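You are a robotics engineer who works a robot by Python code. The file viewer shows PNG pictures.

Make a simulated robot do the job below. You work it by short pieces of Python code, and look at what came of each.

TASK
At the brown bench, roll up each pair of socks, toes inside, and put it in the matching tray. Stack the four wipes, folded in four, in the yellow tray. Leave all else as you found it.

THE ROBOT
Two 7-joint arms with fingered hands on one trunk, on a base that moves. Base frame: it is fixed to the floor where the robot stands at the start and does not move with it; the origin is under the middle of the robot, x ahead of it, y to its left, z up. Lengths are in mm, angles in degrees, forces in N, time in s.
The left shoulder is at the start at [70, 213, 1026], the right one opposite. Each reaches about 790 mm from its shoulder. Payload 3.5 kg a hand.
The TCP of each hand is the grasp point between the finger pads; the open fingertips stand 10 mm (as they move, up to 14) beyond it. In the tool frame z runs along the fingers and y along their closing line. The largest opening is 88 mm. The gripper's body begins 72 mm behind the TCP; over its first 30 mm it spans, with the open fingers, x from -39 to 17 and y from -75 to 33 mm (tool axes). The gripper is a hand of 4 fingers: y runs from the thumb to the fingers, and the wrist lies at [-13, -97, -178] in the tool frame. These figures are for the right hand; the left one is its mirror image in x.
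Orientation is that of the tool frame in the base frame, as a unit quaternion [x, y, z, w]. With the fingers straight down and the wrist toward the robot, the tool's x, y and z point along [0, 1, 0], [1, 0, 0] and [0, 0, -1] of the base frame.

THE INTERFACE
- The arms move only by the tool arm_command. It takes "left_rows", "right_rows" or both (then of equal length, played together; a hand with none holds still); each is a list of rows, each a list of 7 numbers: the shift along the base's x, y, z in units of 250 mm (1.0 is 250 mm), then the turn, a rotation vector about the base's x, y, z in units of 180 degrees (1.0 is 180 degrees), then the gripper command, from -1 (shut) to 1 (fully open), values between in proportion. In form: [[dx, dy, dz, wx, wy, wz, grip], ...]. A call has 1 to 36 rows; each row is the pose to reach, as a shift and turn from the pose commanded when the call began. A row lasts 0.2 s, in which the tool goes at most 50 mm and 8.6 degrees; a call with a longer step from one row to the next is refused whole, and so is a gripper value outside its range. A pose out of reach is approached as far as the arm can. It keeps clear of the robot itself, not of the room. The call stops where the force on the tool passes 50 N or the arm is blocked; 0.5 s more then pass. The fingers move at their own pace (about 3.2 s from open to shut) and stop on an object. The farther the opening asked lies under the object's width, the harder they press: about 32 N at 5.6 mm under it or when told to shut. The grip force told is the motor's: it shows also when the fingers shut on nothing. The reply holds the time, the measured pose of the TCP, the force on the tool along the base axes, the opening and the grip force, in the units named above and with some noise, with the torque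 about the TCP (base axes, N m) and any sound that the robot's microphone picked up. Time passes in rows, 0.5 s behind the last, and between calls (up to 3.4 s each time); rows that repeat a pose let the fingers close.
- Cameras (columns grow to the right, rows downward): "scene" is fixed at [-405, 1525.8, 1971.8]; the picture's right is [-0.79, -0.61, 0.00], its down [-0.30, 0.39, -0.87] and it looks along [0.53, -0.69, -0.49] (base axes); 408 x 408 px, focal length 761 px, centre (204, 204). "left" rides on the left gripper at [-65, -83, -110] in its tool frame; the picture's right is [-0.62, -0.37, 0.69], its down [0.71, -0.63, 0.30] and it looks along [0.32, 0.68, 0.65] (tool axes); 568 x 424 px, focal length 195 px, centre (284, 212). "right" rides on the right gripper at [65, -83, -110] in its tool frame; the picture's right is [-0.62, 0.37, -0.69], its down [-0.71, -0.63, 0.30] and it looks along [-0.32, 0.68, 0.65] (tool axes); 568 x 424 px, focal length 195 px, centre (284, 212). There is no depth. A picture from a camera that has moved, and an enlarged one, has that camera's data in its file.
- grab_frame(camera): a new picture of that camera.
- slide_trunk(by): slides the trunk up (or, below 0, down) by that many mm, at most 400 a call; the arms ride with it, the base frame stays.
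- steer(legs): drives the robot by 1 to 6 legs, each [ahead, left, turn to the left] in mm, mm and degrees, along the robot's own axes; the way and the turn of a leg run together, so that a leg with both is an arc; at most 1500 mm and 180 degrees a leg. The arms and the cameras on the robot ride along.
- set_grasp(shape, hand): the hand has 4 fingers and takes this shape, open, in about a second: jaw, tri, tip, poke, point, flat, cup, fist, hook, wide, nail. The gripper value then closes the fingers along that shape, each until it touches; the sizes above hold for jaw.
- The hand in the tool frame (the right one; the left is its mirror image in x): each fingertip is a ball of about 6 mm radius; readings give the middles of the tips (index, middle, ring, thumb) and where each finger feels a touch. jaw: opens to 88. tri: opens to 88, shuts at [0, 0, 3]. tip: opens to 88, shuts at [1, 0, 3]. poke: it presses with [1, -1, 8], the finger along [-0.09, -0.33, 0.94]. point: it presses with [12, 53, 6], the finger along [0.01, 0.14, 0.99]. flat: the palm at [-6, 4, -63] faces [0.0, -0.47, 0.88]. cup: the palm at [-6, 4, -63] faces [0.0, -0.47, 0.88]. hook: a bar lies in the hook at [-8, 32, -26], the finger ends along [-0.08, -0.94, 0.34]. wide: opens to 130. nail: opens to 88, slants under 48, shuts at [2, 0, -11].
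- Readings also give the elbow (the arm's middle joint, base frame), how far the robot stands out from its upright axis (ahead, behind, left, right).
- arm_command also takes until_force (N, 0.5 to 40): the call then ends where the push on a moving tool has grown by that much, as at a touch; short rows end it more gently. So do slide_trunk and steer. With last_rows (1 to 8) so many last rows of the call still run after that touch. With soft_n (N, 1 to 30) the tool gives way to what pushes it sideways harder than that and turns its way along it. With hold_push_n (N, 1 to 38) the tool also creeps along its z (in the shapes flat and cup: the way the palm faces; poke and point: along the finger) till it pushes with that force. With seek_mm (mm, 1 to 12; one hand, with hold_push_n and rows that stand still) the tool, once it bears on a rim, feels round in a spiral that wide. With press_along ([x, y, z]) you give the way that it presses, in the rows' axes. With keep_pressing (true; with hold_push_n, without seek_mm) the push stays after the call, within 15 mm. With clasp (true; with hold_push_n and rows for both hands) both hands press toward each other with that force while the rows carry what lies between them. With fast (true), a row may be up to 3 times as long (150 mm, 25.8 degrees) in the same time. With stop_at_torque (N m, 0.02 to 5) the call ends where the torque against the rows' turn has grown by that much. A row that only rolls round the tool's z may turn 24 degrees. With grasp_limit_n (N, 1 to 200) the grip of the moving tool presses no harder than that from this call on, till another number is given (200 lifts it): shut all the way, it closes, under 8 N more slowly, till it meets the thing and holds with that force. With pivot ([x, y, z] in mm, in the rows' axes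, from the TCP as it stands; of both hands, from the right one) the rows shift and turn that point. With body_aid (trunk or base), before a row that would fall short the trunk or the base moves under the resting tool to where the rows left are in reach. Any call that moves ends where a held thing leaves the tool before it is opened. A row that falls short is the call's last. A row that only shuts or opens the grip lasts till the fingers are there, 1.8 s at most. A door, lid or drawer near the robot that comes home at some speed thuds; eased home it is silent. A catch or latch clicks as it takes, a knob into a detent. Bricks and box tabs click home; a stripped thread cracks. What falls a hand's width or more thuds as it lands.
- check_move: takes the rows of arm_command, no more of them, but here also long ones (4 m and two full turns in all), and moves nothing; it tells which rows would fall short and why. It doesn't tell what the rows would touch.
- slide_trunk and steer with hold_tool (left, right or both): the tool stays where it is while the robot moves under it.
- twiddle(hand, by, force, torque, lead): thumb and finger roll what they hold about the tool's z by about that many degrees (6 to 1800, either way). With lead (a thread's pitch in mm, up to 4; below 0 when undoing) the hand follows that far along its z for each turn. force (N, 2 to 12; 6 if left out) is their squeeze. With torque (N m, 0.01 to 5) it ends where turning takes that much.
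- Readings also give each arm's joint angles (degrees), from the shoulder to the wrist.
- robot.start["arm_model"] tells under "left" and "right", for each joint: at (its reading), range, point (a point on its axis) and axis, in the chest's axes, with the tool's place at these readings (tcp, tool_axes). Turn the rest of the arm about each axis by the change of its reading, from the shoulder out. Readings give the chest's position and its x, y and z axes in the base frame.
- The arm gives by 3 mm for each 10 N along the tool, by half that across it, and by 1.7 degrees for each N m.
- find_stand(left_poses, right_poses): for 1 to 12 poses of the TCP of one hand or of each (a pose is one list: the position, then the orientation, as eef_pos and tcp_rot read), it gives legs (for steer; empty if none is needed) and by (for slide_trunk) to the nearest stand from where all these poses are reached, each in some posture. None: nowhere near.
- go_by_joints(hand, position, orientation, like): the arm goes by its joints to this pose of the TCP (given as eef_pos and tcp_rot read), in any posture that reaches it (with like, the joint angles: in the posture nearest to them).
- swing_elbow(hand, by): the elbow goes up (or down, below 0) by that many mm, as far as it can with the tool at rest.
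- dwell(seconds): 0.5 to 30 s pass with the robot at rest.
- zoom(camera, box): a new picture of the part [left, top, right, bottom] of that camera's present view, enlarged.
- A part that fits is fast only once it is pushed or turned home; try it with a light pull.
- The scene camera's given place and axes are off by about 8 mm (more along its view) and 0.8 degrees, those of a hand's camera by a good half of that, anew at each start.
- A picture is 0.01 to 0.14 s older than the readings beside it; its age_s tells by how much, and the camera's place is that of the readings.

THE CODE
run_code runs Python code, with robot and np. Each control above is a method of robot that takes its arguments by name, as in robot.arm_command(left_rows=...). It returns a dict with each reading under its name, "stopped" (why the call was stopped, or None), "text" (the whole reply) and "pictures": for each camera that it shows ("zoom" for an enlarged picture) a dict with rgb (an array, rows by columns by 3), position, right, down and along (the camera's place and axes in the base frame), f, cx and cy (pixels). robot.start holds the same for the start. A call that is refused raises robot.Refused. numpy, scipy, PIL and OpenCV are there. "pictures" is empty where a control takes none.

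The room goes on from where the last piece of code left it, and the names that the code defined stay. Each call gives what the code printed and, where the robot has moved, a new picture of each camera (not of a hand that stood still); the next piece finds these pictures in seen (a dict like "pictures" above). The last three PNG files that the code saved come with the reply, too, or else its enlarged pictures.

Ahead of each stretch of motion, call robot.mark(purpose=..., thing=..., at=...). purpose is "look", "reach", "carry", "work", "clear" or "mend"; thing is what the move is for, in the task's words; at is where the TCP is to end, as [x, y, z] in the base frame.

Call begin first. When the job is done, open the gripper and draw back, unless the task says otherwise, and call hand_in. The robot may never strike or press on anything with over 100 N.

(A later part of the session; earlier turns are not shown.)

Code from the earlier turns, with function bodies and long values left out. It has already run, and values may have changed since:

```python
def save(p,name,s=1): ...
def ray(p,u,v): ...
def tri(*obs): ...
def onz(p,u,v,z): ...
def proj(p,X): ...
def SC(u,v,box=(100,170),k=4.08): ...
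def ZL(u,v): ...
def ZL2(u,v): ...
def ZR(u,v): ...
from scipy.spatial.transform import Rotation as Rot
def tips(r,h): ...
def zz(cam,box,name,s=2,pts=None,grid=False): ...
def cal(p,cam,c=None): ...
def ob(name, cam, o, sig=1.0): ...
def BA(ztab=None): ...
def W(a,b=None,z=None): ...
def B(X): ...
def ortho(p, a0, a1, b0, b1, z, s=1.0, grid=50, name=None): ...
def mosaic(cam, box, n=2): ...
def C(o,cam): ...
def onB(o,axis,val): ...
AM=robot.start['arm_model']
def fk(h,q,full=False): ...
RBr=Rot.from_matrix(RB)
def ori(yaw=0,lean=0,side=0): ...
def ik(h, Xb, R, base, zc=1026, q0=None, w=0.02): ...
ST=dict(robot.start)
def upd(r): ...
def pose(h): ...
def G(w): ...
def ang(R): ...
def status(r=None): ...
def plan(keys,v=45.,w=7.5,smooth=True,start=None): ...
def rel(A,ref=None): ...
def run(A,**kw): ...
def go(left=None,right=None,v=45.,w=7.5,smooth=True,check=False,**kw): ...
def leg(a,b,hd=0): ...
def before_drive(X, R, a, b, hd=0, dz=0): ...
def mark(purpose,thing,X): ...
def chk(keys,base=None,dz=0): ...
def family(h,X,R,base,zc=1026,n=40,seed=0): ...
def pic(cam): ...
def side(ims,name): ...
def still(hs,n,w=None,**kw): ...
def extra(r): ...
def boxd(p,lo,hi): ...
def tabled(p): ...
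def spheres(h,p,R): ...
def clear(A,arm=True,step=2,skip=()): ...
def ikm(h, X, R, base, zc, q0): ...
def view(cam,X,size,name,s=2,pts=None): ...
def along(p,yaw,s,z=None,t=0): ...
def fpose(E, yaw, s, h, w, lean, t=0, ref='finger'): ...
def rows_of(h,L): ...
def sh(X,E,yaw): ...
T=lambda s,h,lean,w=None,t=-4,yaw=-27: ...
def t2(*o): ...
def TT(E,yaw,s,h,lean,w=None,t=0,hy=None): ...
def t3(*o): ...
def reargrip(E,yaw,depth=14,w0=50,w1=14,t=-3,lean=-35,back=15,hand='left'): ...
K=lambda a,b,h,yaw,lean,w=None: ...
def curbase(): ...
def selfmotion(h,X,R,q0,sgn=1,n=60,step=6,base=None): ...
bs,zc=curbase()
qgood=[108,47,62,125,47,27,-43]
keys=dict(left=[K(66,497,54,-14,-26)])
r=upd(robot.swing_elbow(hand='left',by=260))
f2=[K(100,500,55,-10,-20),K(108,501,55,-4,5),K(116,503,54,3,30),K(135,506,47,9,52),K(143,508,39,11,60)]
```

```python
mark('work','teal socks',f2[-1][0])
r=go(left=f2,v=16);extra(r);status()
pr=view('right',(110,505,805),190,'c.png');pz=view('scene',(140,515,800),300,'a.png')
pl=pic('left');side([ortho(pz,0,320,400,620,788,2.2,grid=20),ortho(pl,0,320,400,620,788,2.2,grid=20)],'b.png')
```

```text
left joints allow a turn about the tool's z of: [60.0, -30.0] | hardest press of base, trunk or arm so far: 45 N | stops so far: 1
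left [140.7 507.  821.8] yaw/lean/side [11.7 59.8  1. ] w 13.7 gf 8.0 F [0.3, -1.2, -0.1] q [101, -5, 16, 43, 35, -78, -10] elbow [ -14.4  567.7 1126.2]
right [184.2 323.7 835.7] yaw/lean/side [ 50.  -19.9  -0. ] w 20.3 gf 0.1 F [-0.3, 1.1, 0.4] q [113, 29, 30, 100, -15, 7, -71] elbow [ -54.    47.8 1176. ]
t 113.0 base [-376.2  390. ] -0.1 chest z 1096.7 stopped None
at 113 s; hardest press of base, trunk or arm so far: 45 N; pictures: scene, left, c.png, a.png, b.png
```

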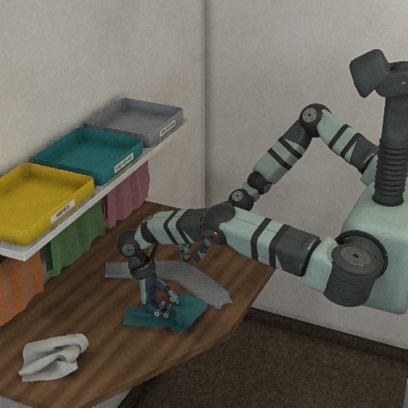

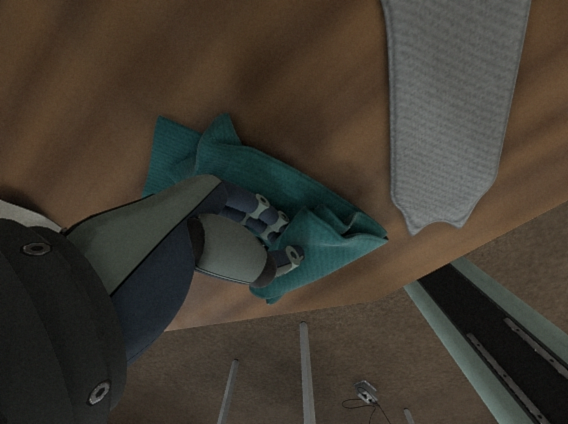

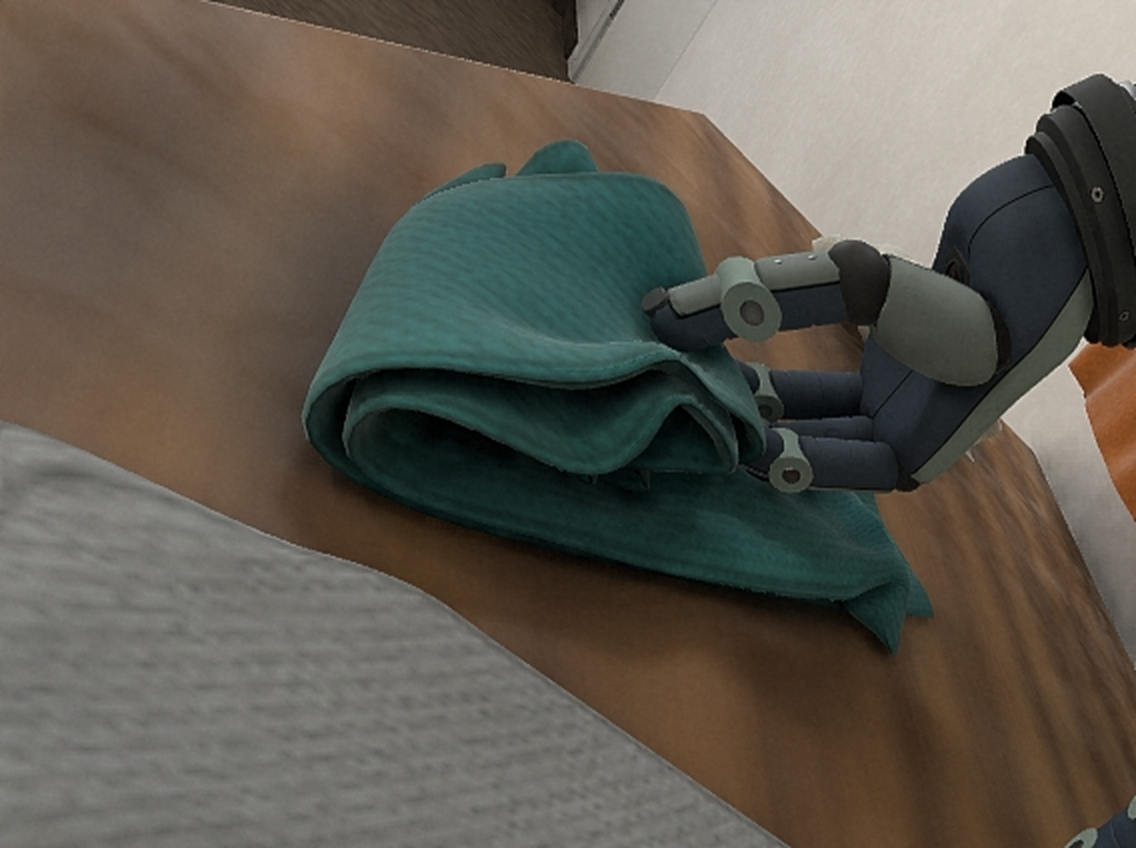

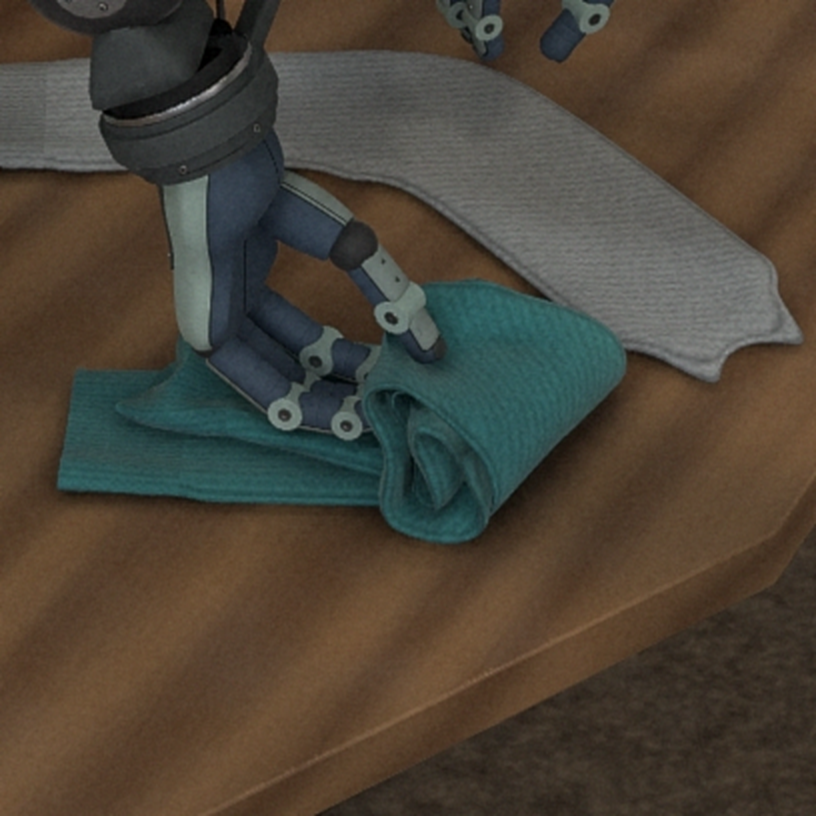

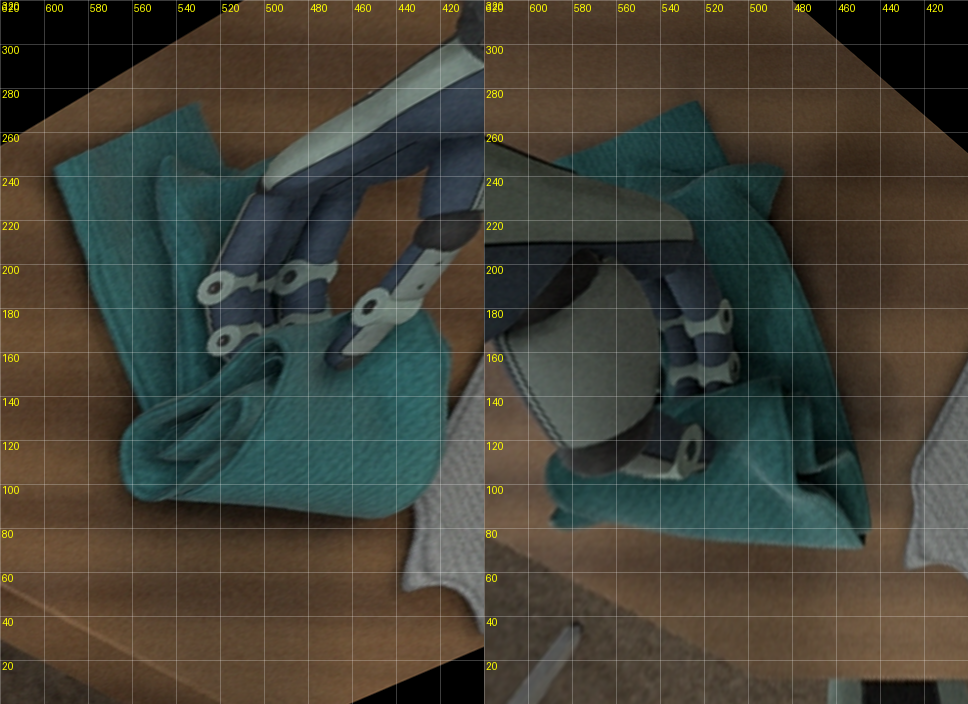

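```python
Ec=(141,507);E3=(84,503)
keys=dict(left=[TT(Ec,11,1,35,57,24),TT(Ec,11,24,44,50,30),TT(Ec,11,14,92,33,42),TT(E3,-5,30,88,-5,58),TT(E3,-7,12,64,-28,66,t=-3)])
print(clear(plan(keys,v=[6,15,30,40,30])));c=chk(keys);print(c)
if c=='every row is in reach':
    mark('reach','teal socks',keys['left'][-1][0])
    r=go(**keys,v=[6,15,30,40,30]);extra(r);status()
    pr=view('right',(115,505,805),170,'c.png');pz=view('scene',(140,515,800),240,'a.png');pl=view('left',(105,500,800),150,'b.png')
```

```text
{'left': {}}
every row is in reach
left joints allow a turn about the tool's z of: [0.0, 0.0] | hardest press of base, trunk or arm so far: 45 N | stops so far: 1
left [ 96.3 500.3 847.2] yaw/lean/side [ -7.4 -27.8  -0. ] w 66.2 gf 0.0 F [0.2, 0.0, 0.0] q [114, 4, 37, 133, 77, 70, 46] elbow [ -28.6  603.8 1195.9]
right [184.8 323.7 835.4] yaw/lean/side [ 49.9 -19.9   0.1] w 20.3 gf 0.0 F [-0.1, 1.1, 0.2] q [112, 28, 30, 100, -15, 7, -71] elbow [ -54.    47.9 1174.9]
t 117.1 base [-376.2  390. ] -0.1 chest z 1096.9 stopped None
at 117 s; hardest press of base, trunk or arm so far: 45 N; pictures: scene, left, c.png, a.png, b.png
```

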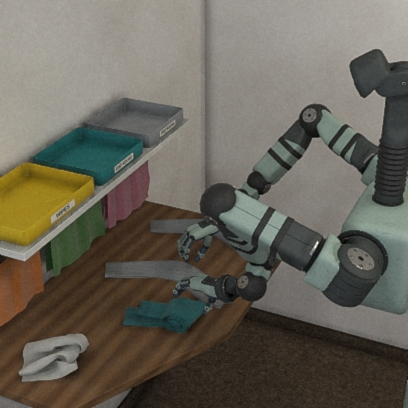

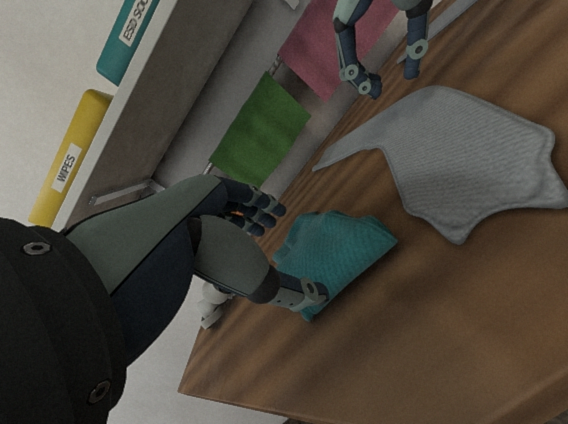

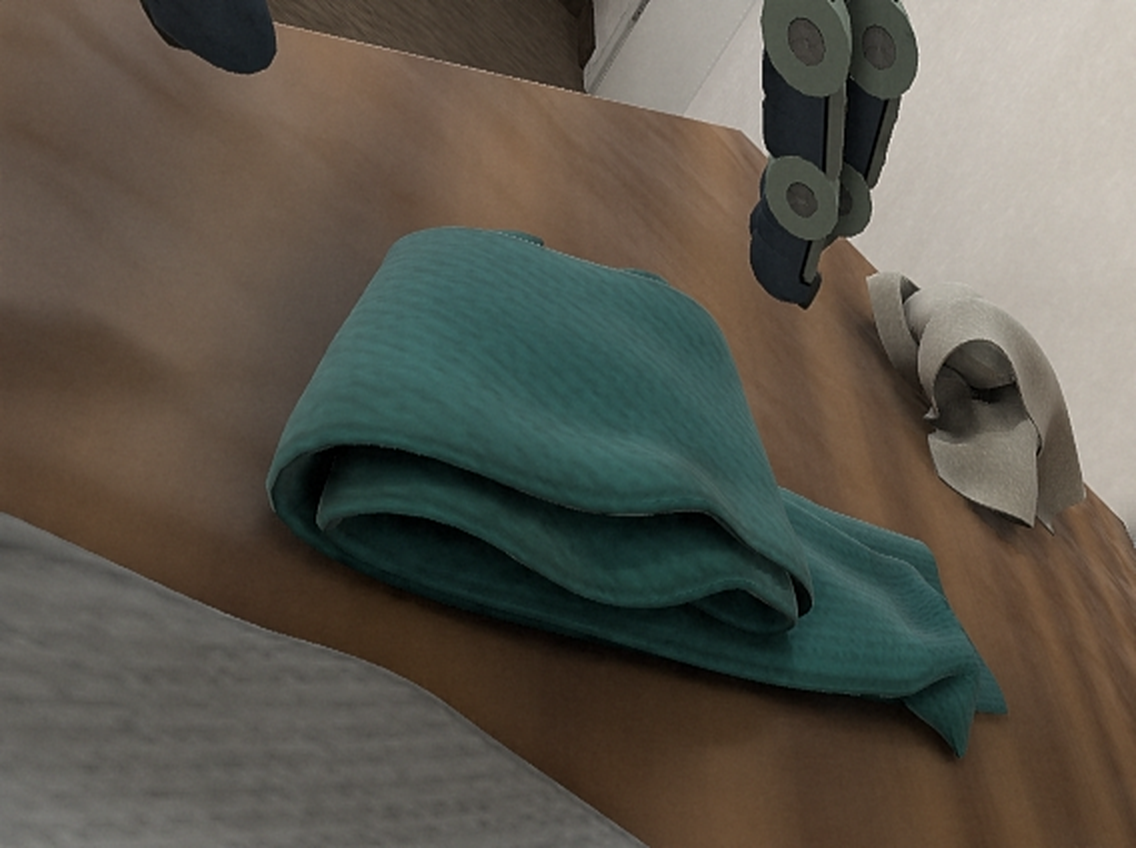

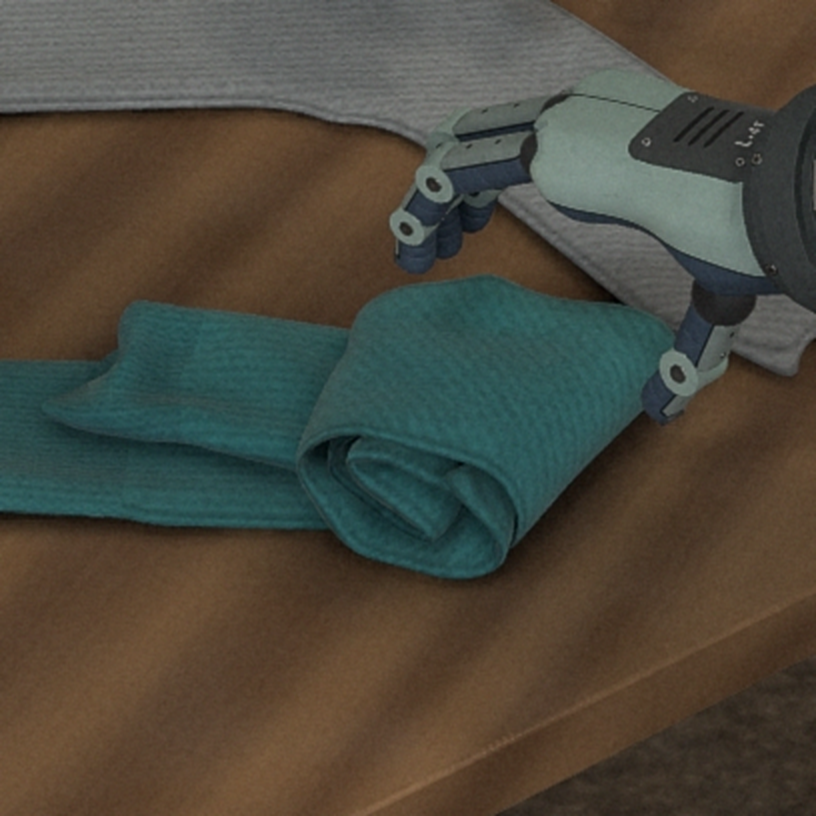

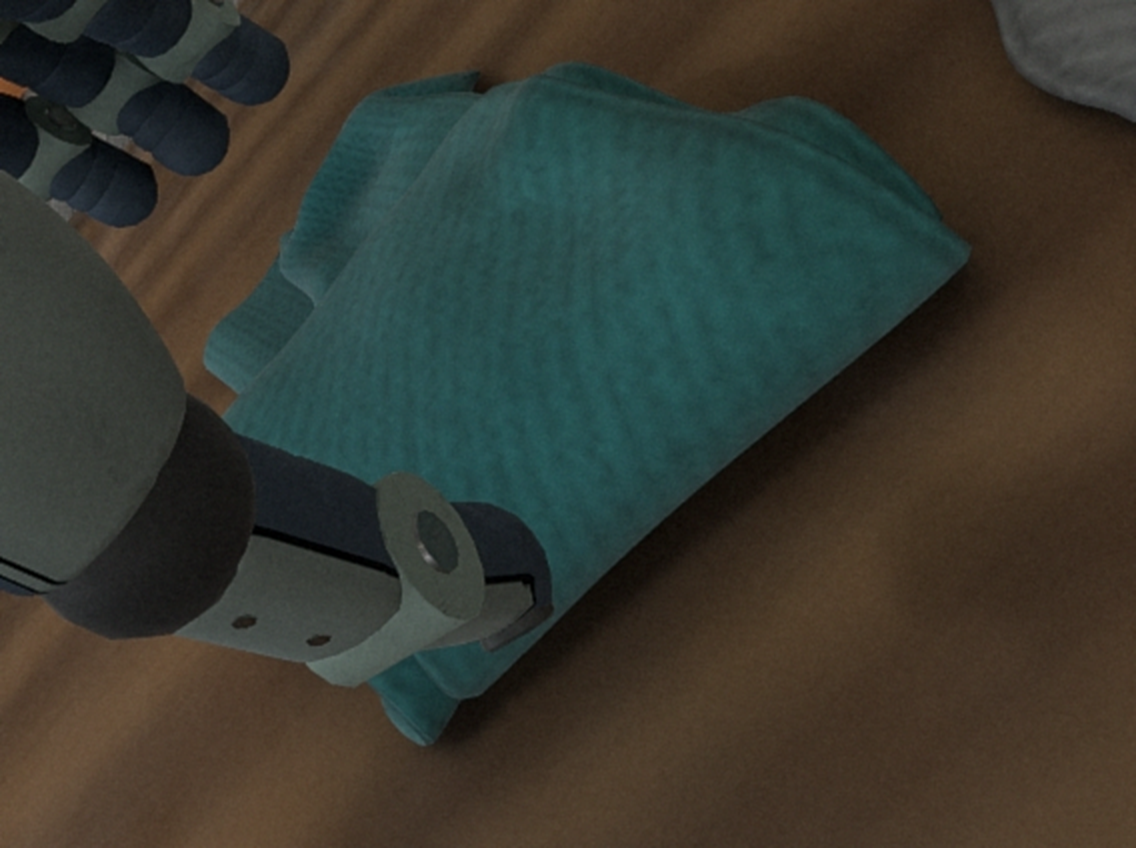

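```python
a1=t3((pr,270,490),(pl,968,255));a2=t3((pz,522,520),(pl,470,697));print(a1,a2,'front',t3((pr,810,605),(pl,560,66)))
E3=tuple((a1[0][:2]+a2[0][:2])/2);y3=-np.degrees(np.arctan2(a2[0][0]-a1[0][0],a2[0][1]-a1[0][1]));print(E3,y3)
for yw,ln in ((y3,-30),(y3,-22),(-12,-28)):
    pre=[fpose(E3,yw,-16,14,62,ln,0,'thumb'),fpose(E3,yw,-15,5.5,62,ln,0,'thumb'),fpose(E3,yw,18,5,20,ln,0,'thumb')]
    f1=[K(120,501,42,-3,-22),K(138,505,58,3,2)]
    print(yw,ln,[np.round(k[0]) for k in pre]);A=go(left=pre+f1,v=16,check=True)
```

```text
(array([ 82.1, 447.3, 792.1]), [2.0, 2.0]) (array([ 92.5, 536.8, 791.7]), [0.4, 0.4]) front (array([159.9, 464.1, 811.8]), [0.4, 0.4])
(np.float64(87.3), np.float64(492.04999999999995)) -6.62810781246701
-6.62810781246701 -30 [array([102., 490., 818.]), array([103., 490., 810.]), array([118., 489., 799.])]
9 rows: every row is in reach
left fingertips at the last pose, as now bent (base frame): [[651.0, 366.0, 836.0], [646.0, 381.0, 837.0], [644.0, 395.0, 839.0], [575.0, 349.0, 839.0]]
-6.62810781246701 -22 [array([105., 490., 814.]), array([106., 490., 805.]), array([119., 488., 797.])]
10 rows: every row is in reach
left fingertips at the last pose, as now bent (base frame): [[651.0, 366.0, 836.0], [646.0, 381.0, 837.0], [644.0, 395.0, 839.0], [575.0, 349.0, 839.0]]
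-12 -28 [array([102., 489., 817.]), array([103., 489., 809.]), array([118., 486., 798.])]
10 rows: every row is in reach
left fingertips at the last pose, as now bent (base frame): [[651.0, 366.0, 836.0], [646.0, 381.0, 837.0], [644.0, 395.0, 839.0], [575.0, 349.0, 839.0]]
at 117 s; hardest press of base, trunk or arm so far: 45 N; pictures: scene
```

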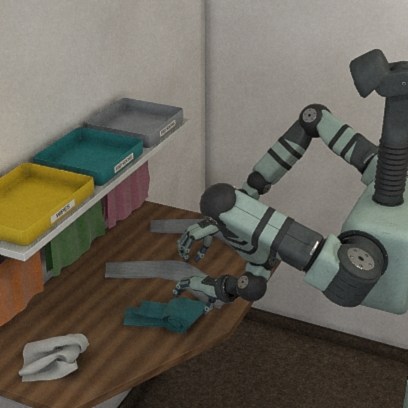

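```python
mark('reach','teal socks',(118,497,799))
r=reargrip(E3,-5,depth=18,w0=68,w1=20,t=8,lean=-28)
f1=[K(121,500,36,-3,-24),K(128,503,52,1,-12),K(142,507,60,6,8)]
c=chk(dict(left=f1));print(c)
if c=='every row is in reach':
    mark('work','teal socks',(200,520,825))
    r=go(left=f1,v=16);extra(r);status()
pr=view('right',(135,505,810),190,'c.png');pz=view('scene',(160,515,800),260,'a.png')
```

```text
width 17.3 7.9 [119.4 497.4 799.1]
every row is in reach
left joints allow a turn about the tool's z of: [260.0, -70.0] | hardest press of base, trunk or arm so far: 45 N | stops so far: 1
left [141.3 507.1 841.4] yaw/lean/side [ 6.1  8.4 -0.2] w 14.9 gf 7.9 F [0.2, -0.3, -0.1] q [132, 1, 23, 108, 25, 3, 12] elbow [ -71.6  594.6 1275. ]
right [184.9 323.9 835.2] yaw/lean/side [ 50.1 -19.7   0.1] w 20.3 gf 0.0 F [-0.1, 0.9, 0.7] q [113, 29, 30, 100, -15, 7, -71] elbow [ -54.    47.8 1174.9]
t 123.3 base [-376.2  390. ] -0.1 chest z 1096.1 stopped None
at 124 s; hardest press of base, trunk or arm so far: 45 N; pictures: scene, left, c.png, a.png
```

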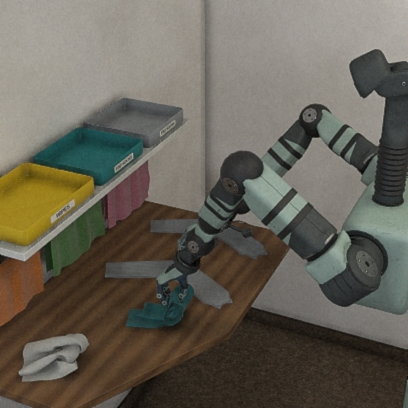

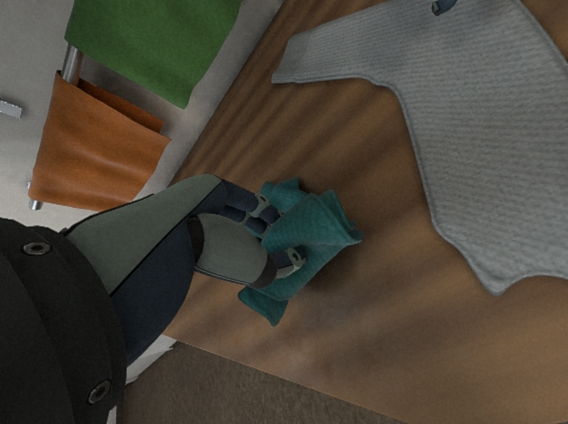

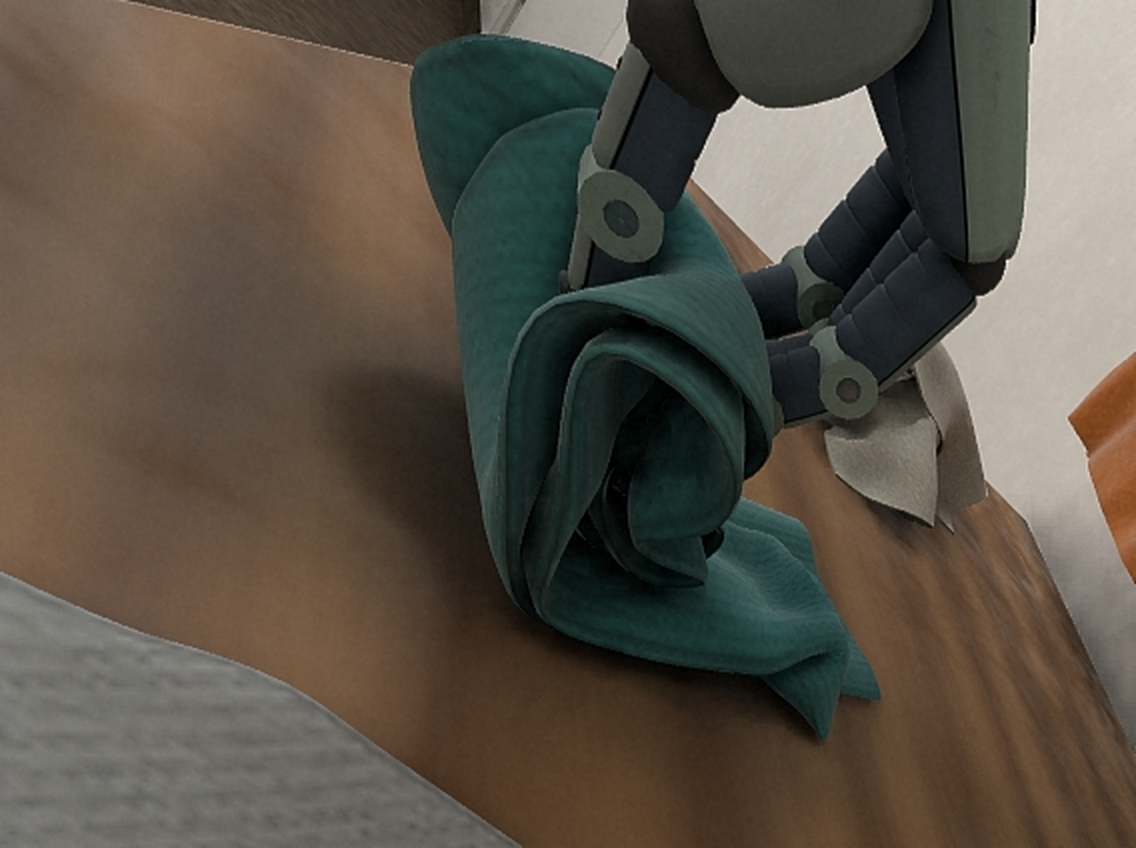

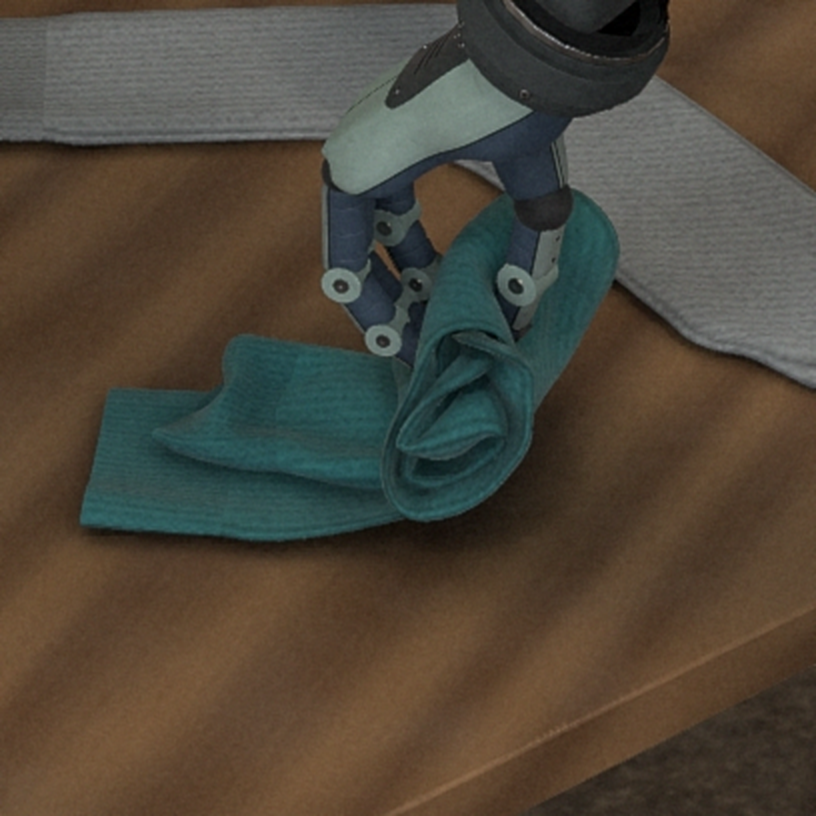

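```python
r=upd(robot.steer(legs=[leg(-300,390,0)],hold_tool='left'));extra(r);status()
f2=[K(165,513,55,11,30),K(195,521,46,16,52),K(208,525,36,17,60)]
print(clear(plan(dict(left=f2),v=16)));c=chk(dict(left=f2+[K(230,532,44,17,50)]));print(c)
if c=='every row is in reach':
    r=go(left=f2,v=16);extra(r);status()
pl=view('left',(180,515,800),170,'c.png');pz=view('scene',(190,525,800),260,'a.png')
```

```text
hardest press of base, trunk or arm so far: 45 N | stops so far: 1
left [140.1 505.2 841.7] yaw/lean/side [ 6.   8.2 -0.2] w 12.8 gf 7.8 F [0.3, -0.4, -0.3] q [138, 0, 26, 126, 28, 13, 21] elbow [ -15.4  589.6 1298.9]
right [259.7 322.6 836. ] yaw/lean/side [ 49.9 -19.9  -0. ] w 20.3 gf 0.0 F [-0.2, 0.9, 0.5] q [113, 29, 30, 100, -15, 7, -71] elbow [  21.    47.5 1175. ]
t 125.9 base [-303.4  385.1] -0.2 chest z 1096.3 stopped None
{'left': {}}
every row is in reach
left joints allow a turn about the tool's z of: [80.0, -40.0] | hardest press of base, trunk or arm so far: 45 N | stops so far: 1
left [209.9 525.4 819. ] yaw/lean/side [16.8 59.9 -0.4] w 12.6 gf 7.9 F [0.2, -0.9, -0.3] q [106, 1, 16, 55, 21, -72, 5] elbow [  58.9  600.5 1152.2]
right [260.3 322.6 835.7] yaw/lean/side [ 49.8 -19.8   0.1] w 20.3 gf 0.1 F [-0.2, 1.0, 0.5] q [113, 29, 30, 100, -15, 7, -71] elbow [  21.    47.5 1175. ]
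t 128.4 base [-303.5  385.2] -0.2 chest z 1096.2 stopped None
at 130 s; hardest press of base, trunk or arm so far: 45 N; pictures: scene, right, left, c.png, a.png
```

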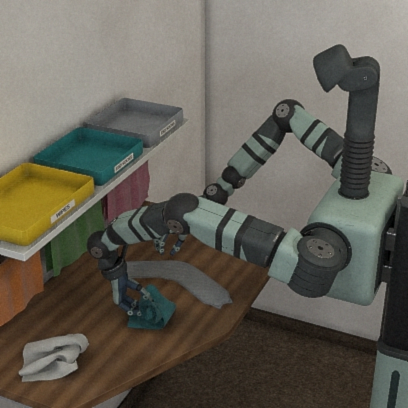

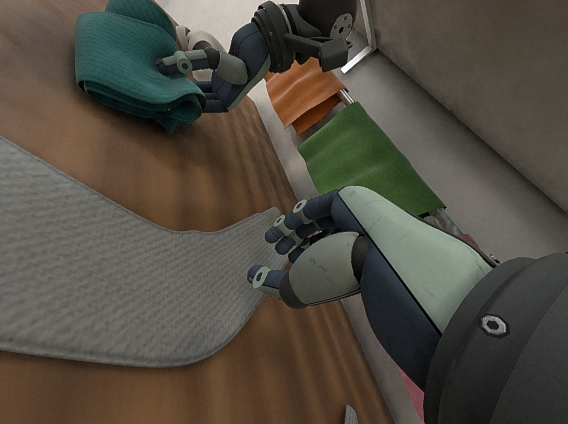

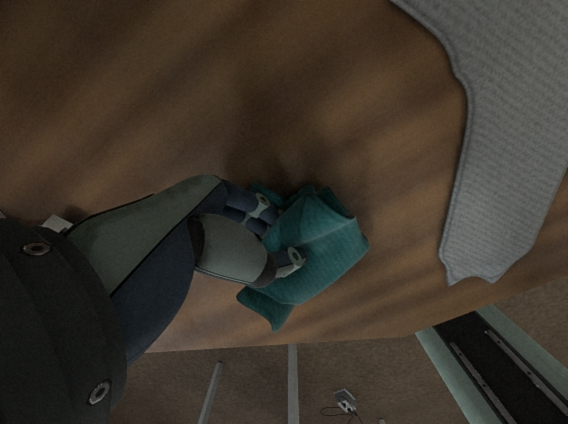

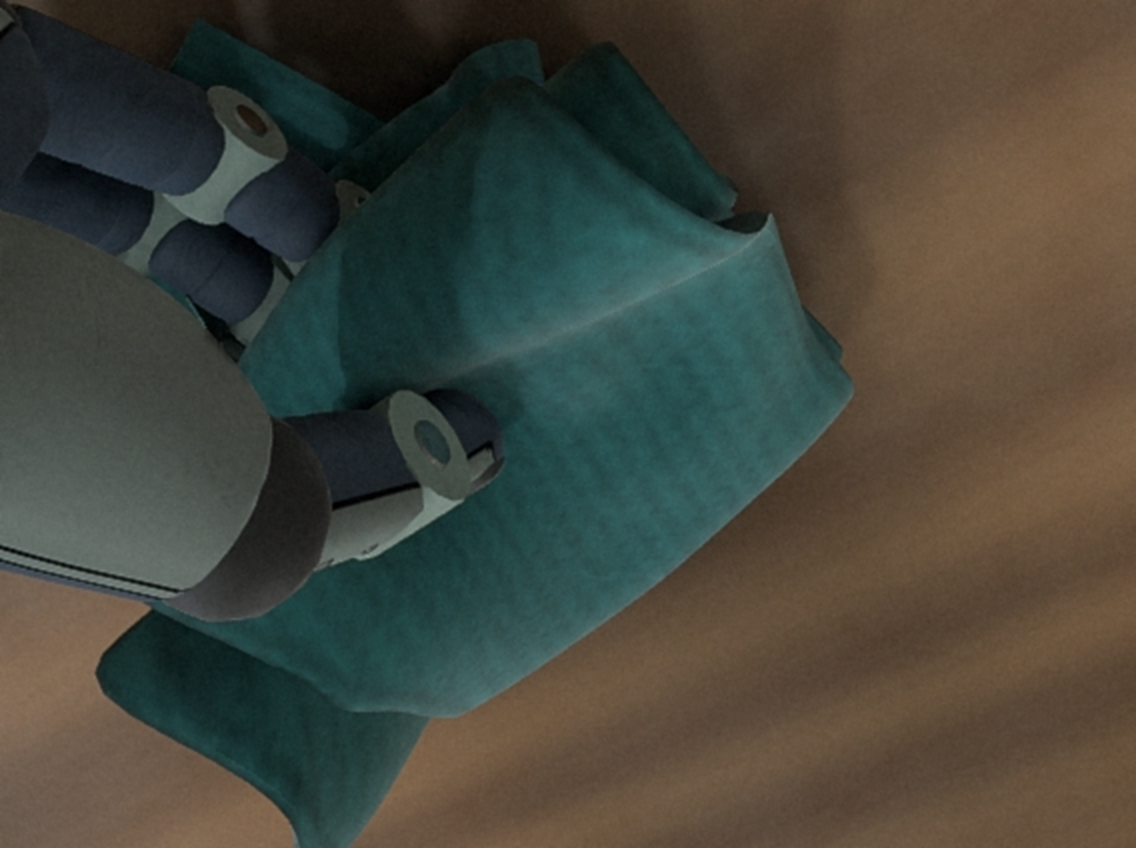

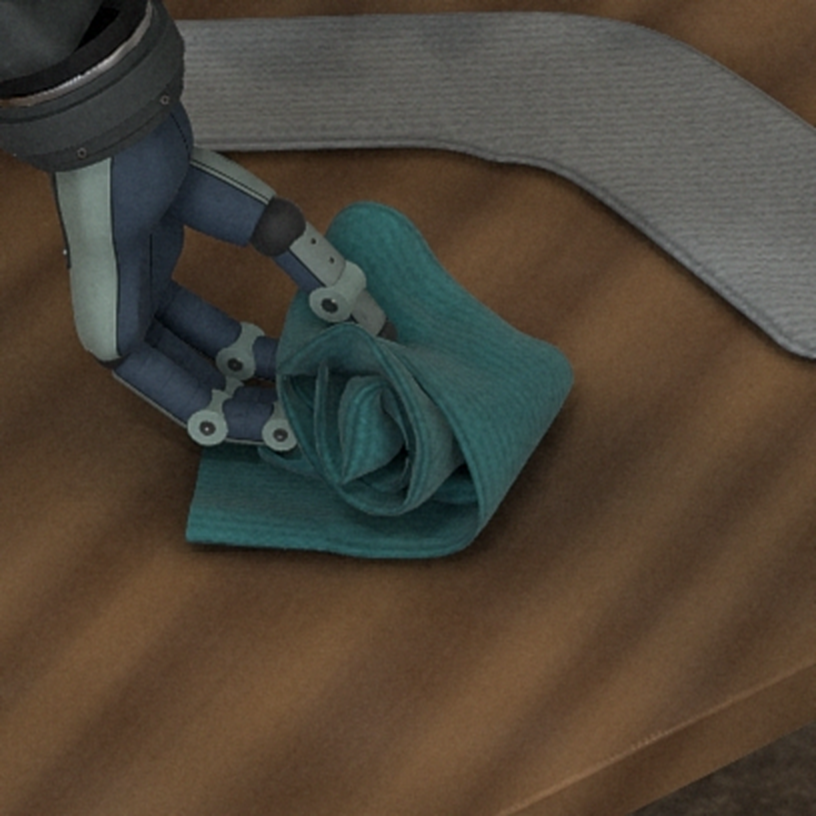

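```python
Ec=(210,525)
keys=dict(left=[TT(Ec,17,20,33,60),TT(Ec,17,21,32,57,24),TT(Ec,17,43,42,50,32),TT(Ec,17,30,92,30,56),TT(Ec,15,-8,78,0,84)])
v=[10,6,15,30,30];print(clear(plan(keys,v=v)));c=chk(keys);print(c)
if c=='every row is in reach':
    mark('work','teal socks',keys['left'][0][0]);r=go(left=keys['left'][:1],v=10)
    mark('reach','teal socks',keys['left'][-1][0]);r=go(left=keys['left'][1:],v=v[1:]);extra(r);status()
    pr=view('right',(200,520,805),170,'c.png');pz=view('scene',(200,525,800),220,'a.png')
    pl=pic('left');side([ortho(pz,100,300,420,620,795,2.5,grid=20),ortho(pl,100,300,420,620,805,2.5,grid=20)],'b.png')
```

```text
{'left': {'table': (27, 'knuckle', 1), 'shelf': (11, 'j6', 5), 'trays': (28, 'j6', 5)}}
every row is in reach
left joints allow a turn about the tool's z of: [240.0, -90.0] | hardest press of base, trunk or arm so far: 45 N | stops so far: 1
left [202.3 522.4 861.1] yaw/lean/side [14.7  0.1 -0.1] w 77.8 gf 0.1 F [0.1, -0.1, 0.0] q [137, -2, 24, 118, 33, 12, 27] elbow [ -12.7  578.6 1295.1]
right [260.1 322.5 835.6] yaw/lean/side [ 49.9 -19.8   0.1] w 20.3 gf 0.1 F [-0.2, 0.8, 0.3] q [112, 28, 30, 100, -15, 6, -71] elbow [  20.8   47.6 1175. ]
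t 135.7 base [-303.5  385.3] -0.2 chest z 1096.3 stopped None
at 138 s; hardest press of base, trunk or arm so far: 45 N; pictures: scene, left, c.png, a.png, b.png
```

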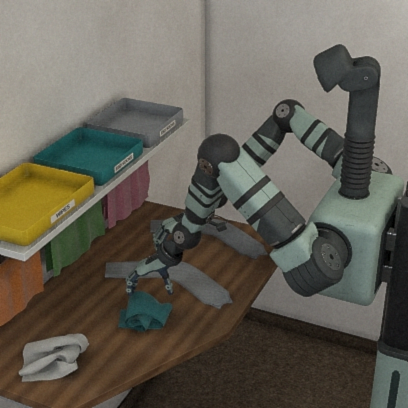

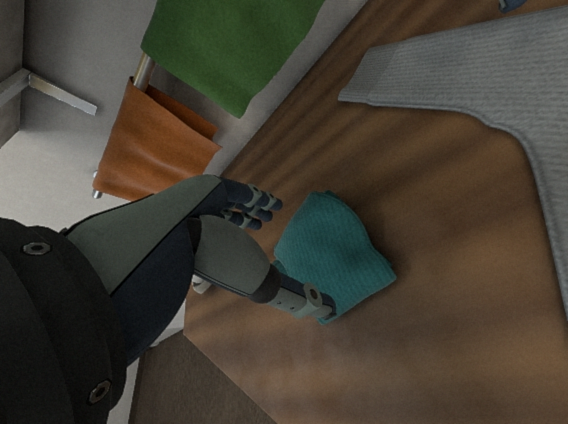

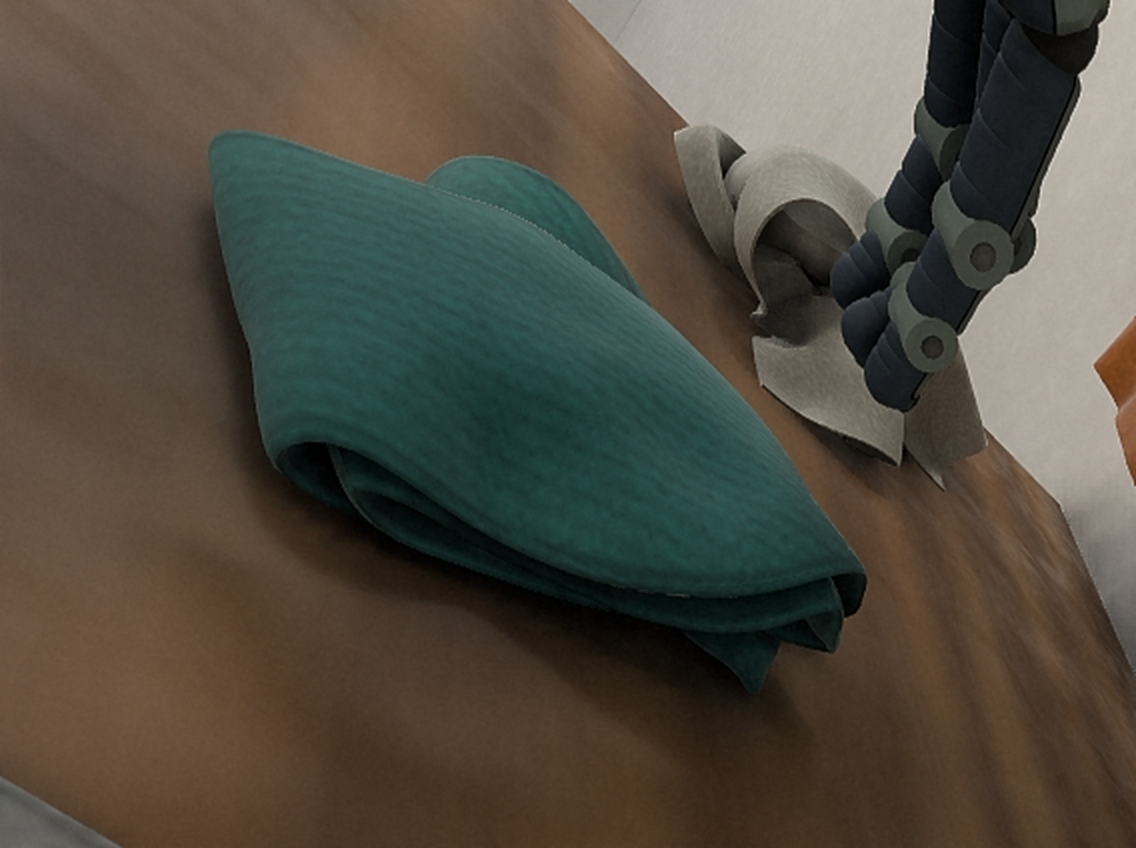

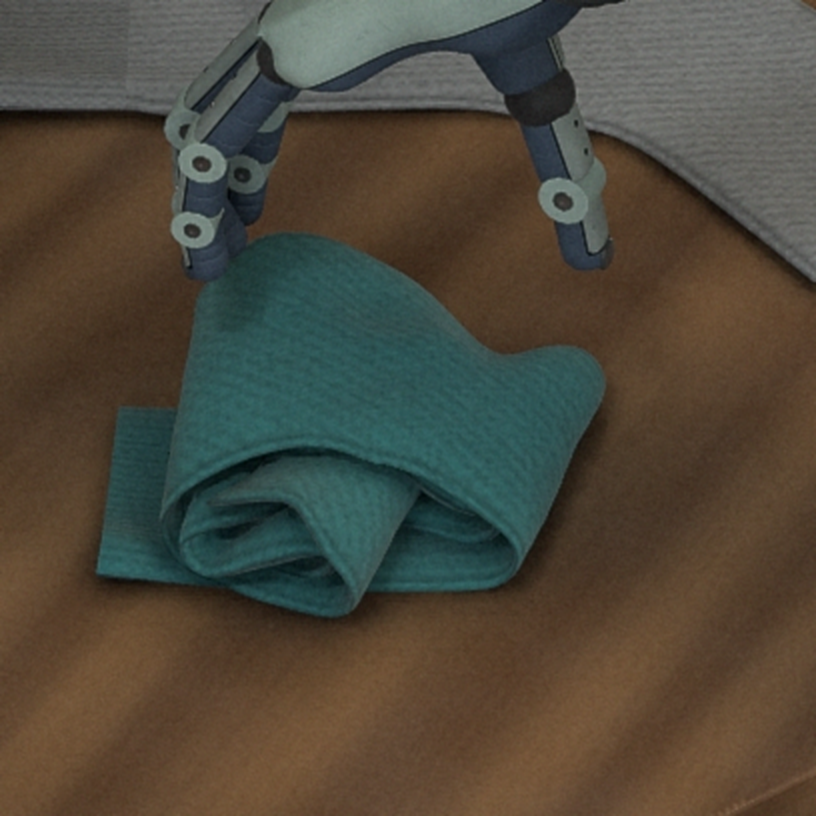

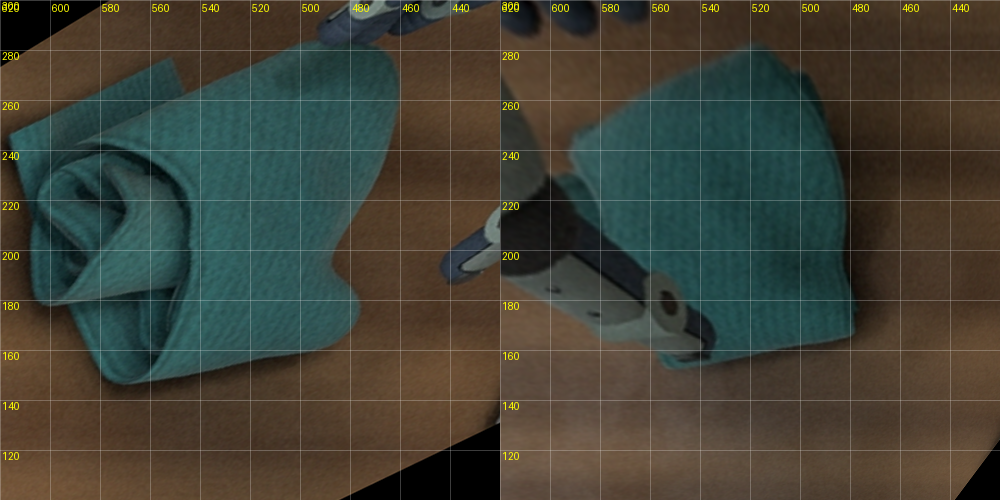

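```python
Ec=(232,538);y=20
pre=[TT(Ec,y,-6,62,-18,76),TT(Ec,y,0,29,-25,74)]
L=[TT(Ec,y,0,29-8*i/10,-25,74-5*i) for i in range(1,11)];L+=[(L[-1][0],L[-1][1],0)]*2
back=[TT(Ec,y,-25,30,-27),TT(Ec,y,-58,32,-25)]
fw=[TT(Ec,y,-45,35,0),TT(Ec,y,-28,36,30),TT(Ec,y,-8,34,60)]
k=dict(left=pre+L[-1:]+back+fw);print(clear(plan(k,v=20)));c=chk(k);print(c)
if c=='every row is in reach':
    mark('work','teal socks',fw[-1][0])
    go(left=pre,v=[25,12]);r=run(rows_of('left',L));print(ST['left_width'])
    pz=view('scene',(200,525,800),220,'b.png')
    r=go(left=back,v=14);extra(r);status()
    pr=view('right',(190,520,805),190,'c.png');pz=view('scene',(200,525,800),220,'a.png')
```

```text
{'left': {'table': (28, 'knuckle', 19), 'shelf': (36, 'j5', 19)}}
every row is in reach
22.1
left joints allow a turn about the tool's z of: [30.0, -180.0] | hardest press of base, trunk or arm so far: 45 N | stops so far: 1
left [177.9 519.8 811.3] yaw/lean/side [ 20.1 -24.8  -0.3] w 15.7 gf 8.2 F [0.1, -0.1, -0.2] q [113, -20, 30, 121, 81, 36, 79] elbow [  28.   485.8 1177.9]
right [260.  321.8 836.1] yaw/lean/side [ 49.8 -19.9   0.1] w 20.3 gf 0.0 F [-0.3, 1.0, 0.6] q [113, 29, 30, 100, -15, 6, -71] elbow [  21.1   47.6 1175. ]
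t 148.3 base [-303.5  385.2] -0.2 chest z 1095.5 stopped None
at 149 s; hardest press of base, trunk or arm so far: 45 N; pictures: scene, left, b.png, c.png, a.png
```

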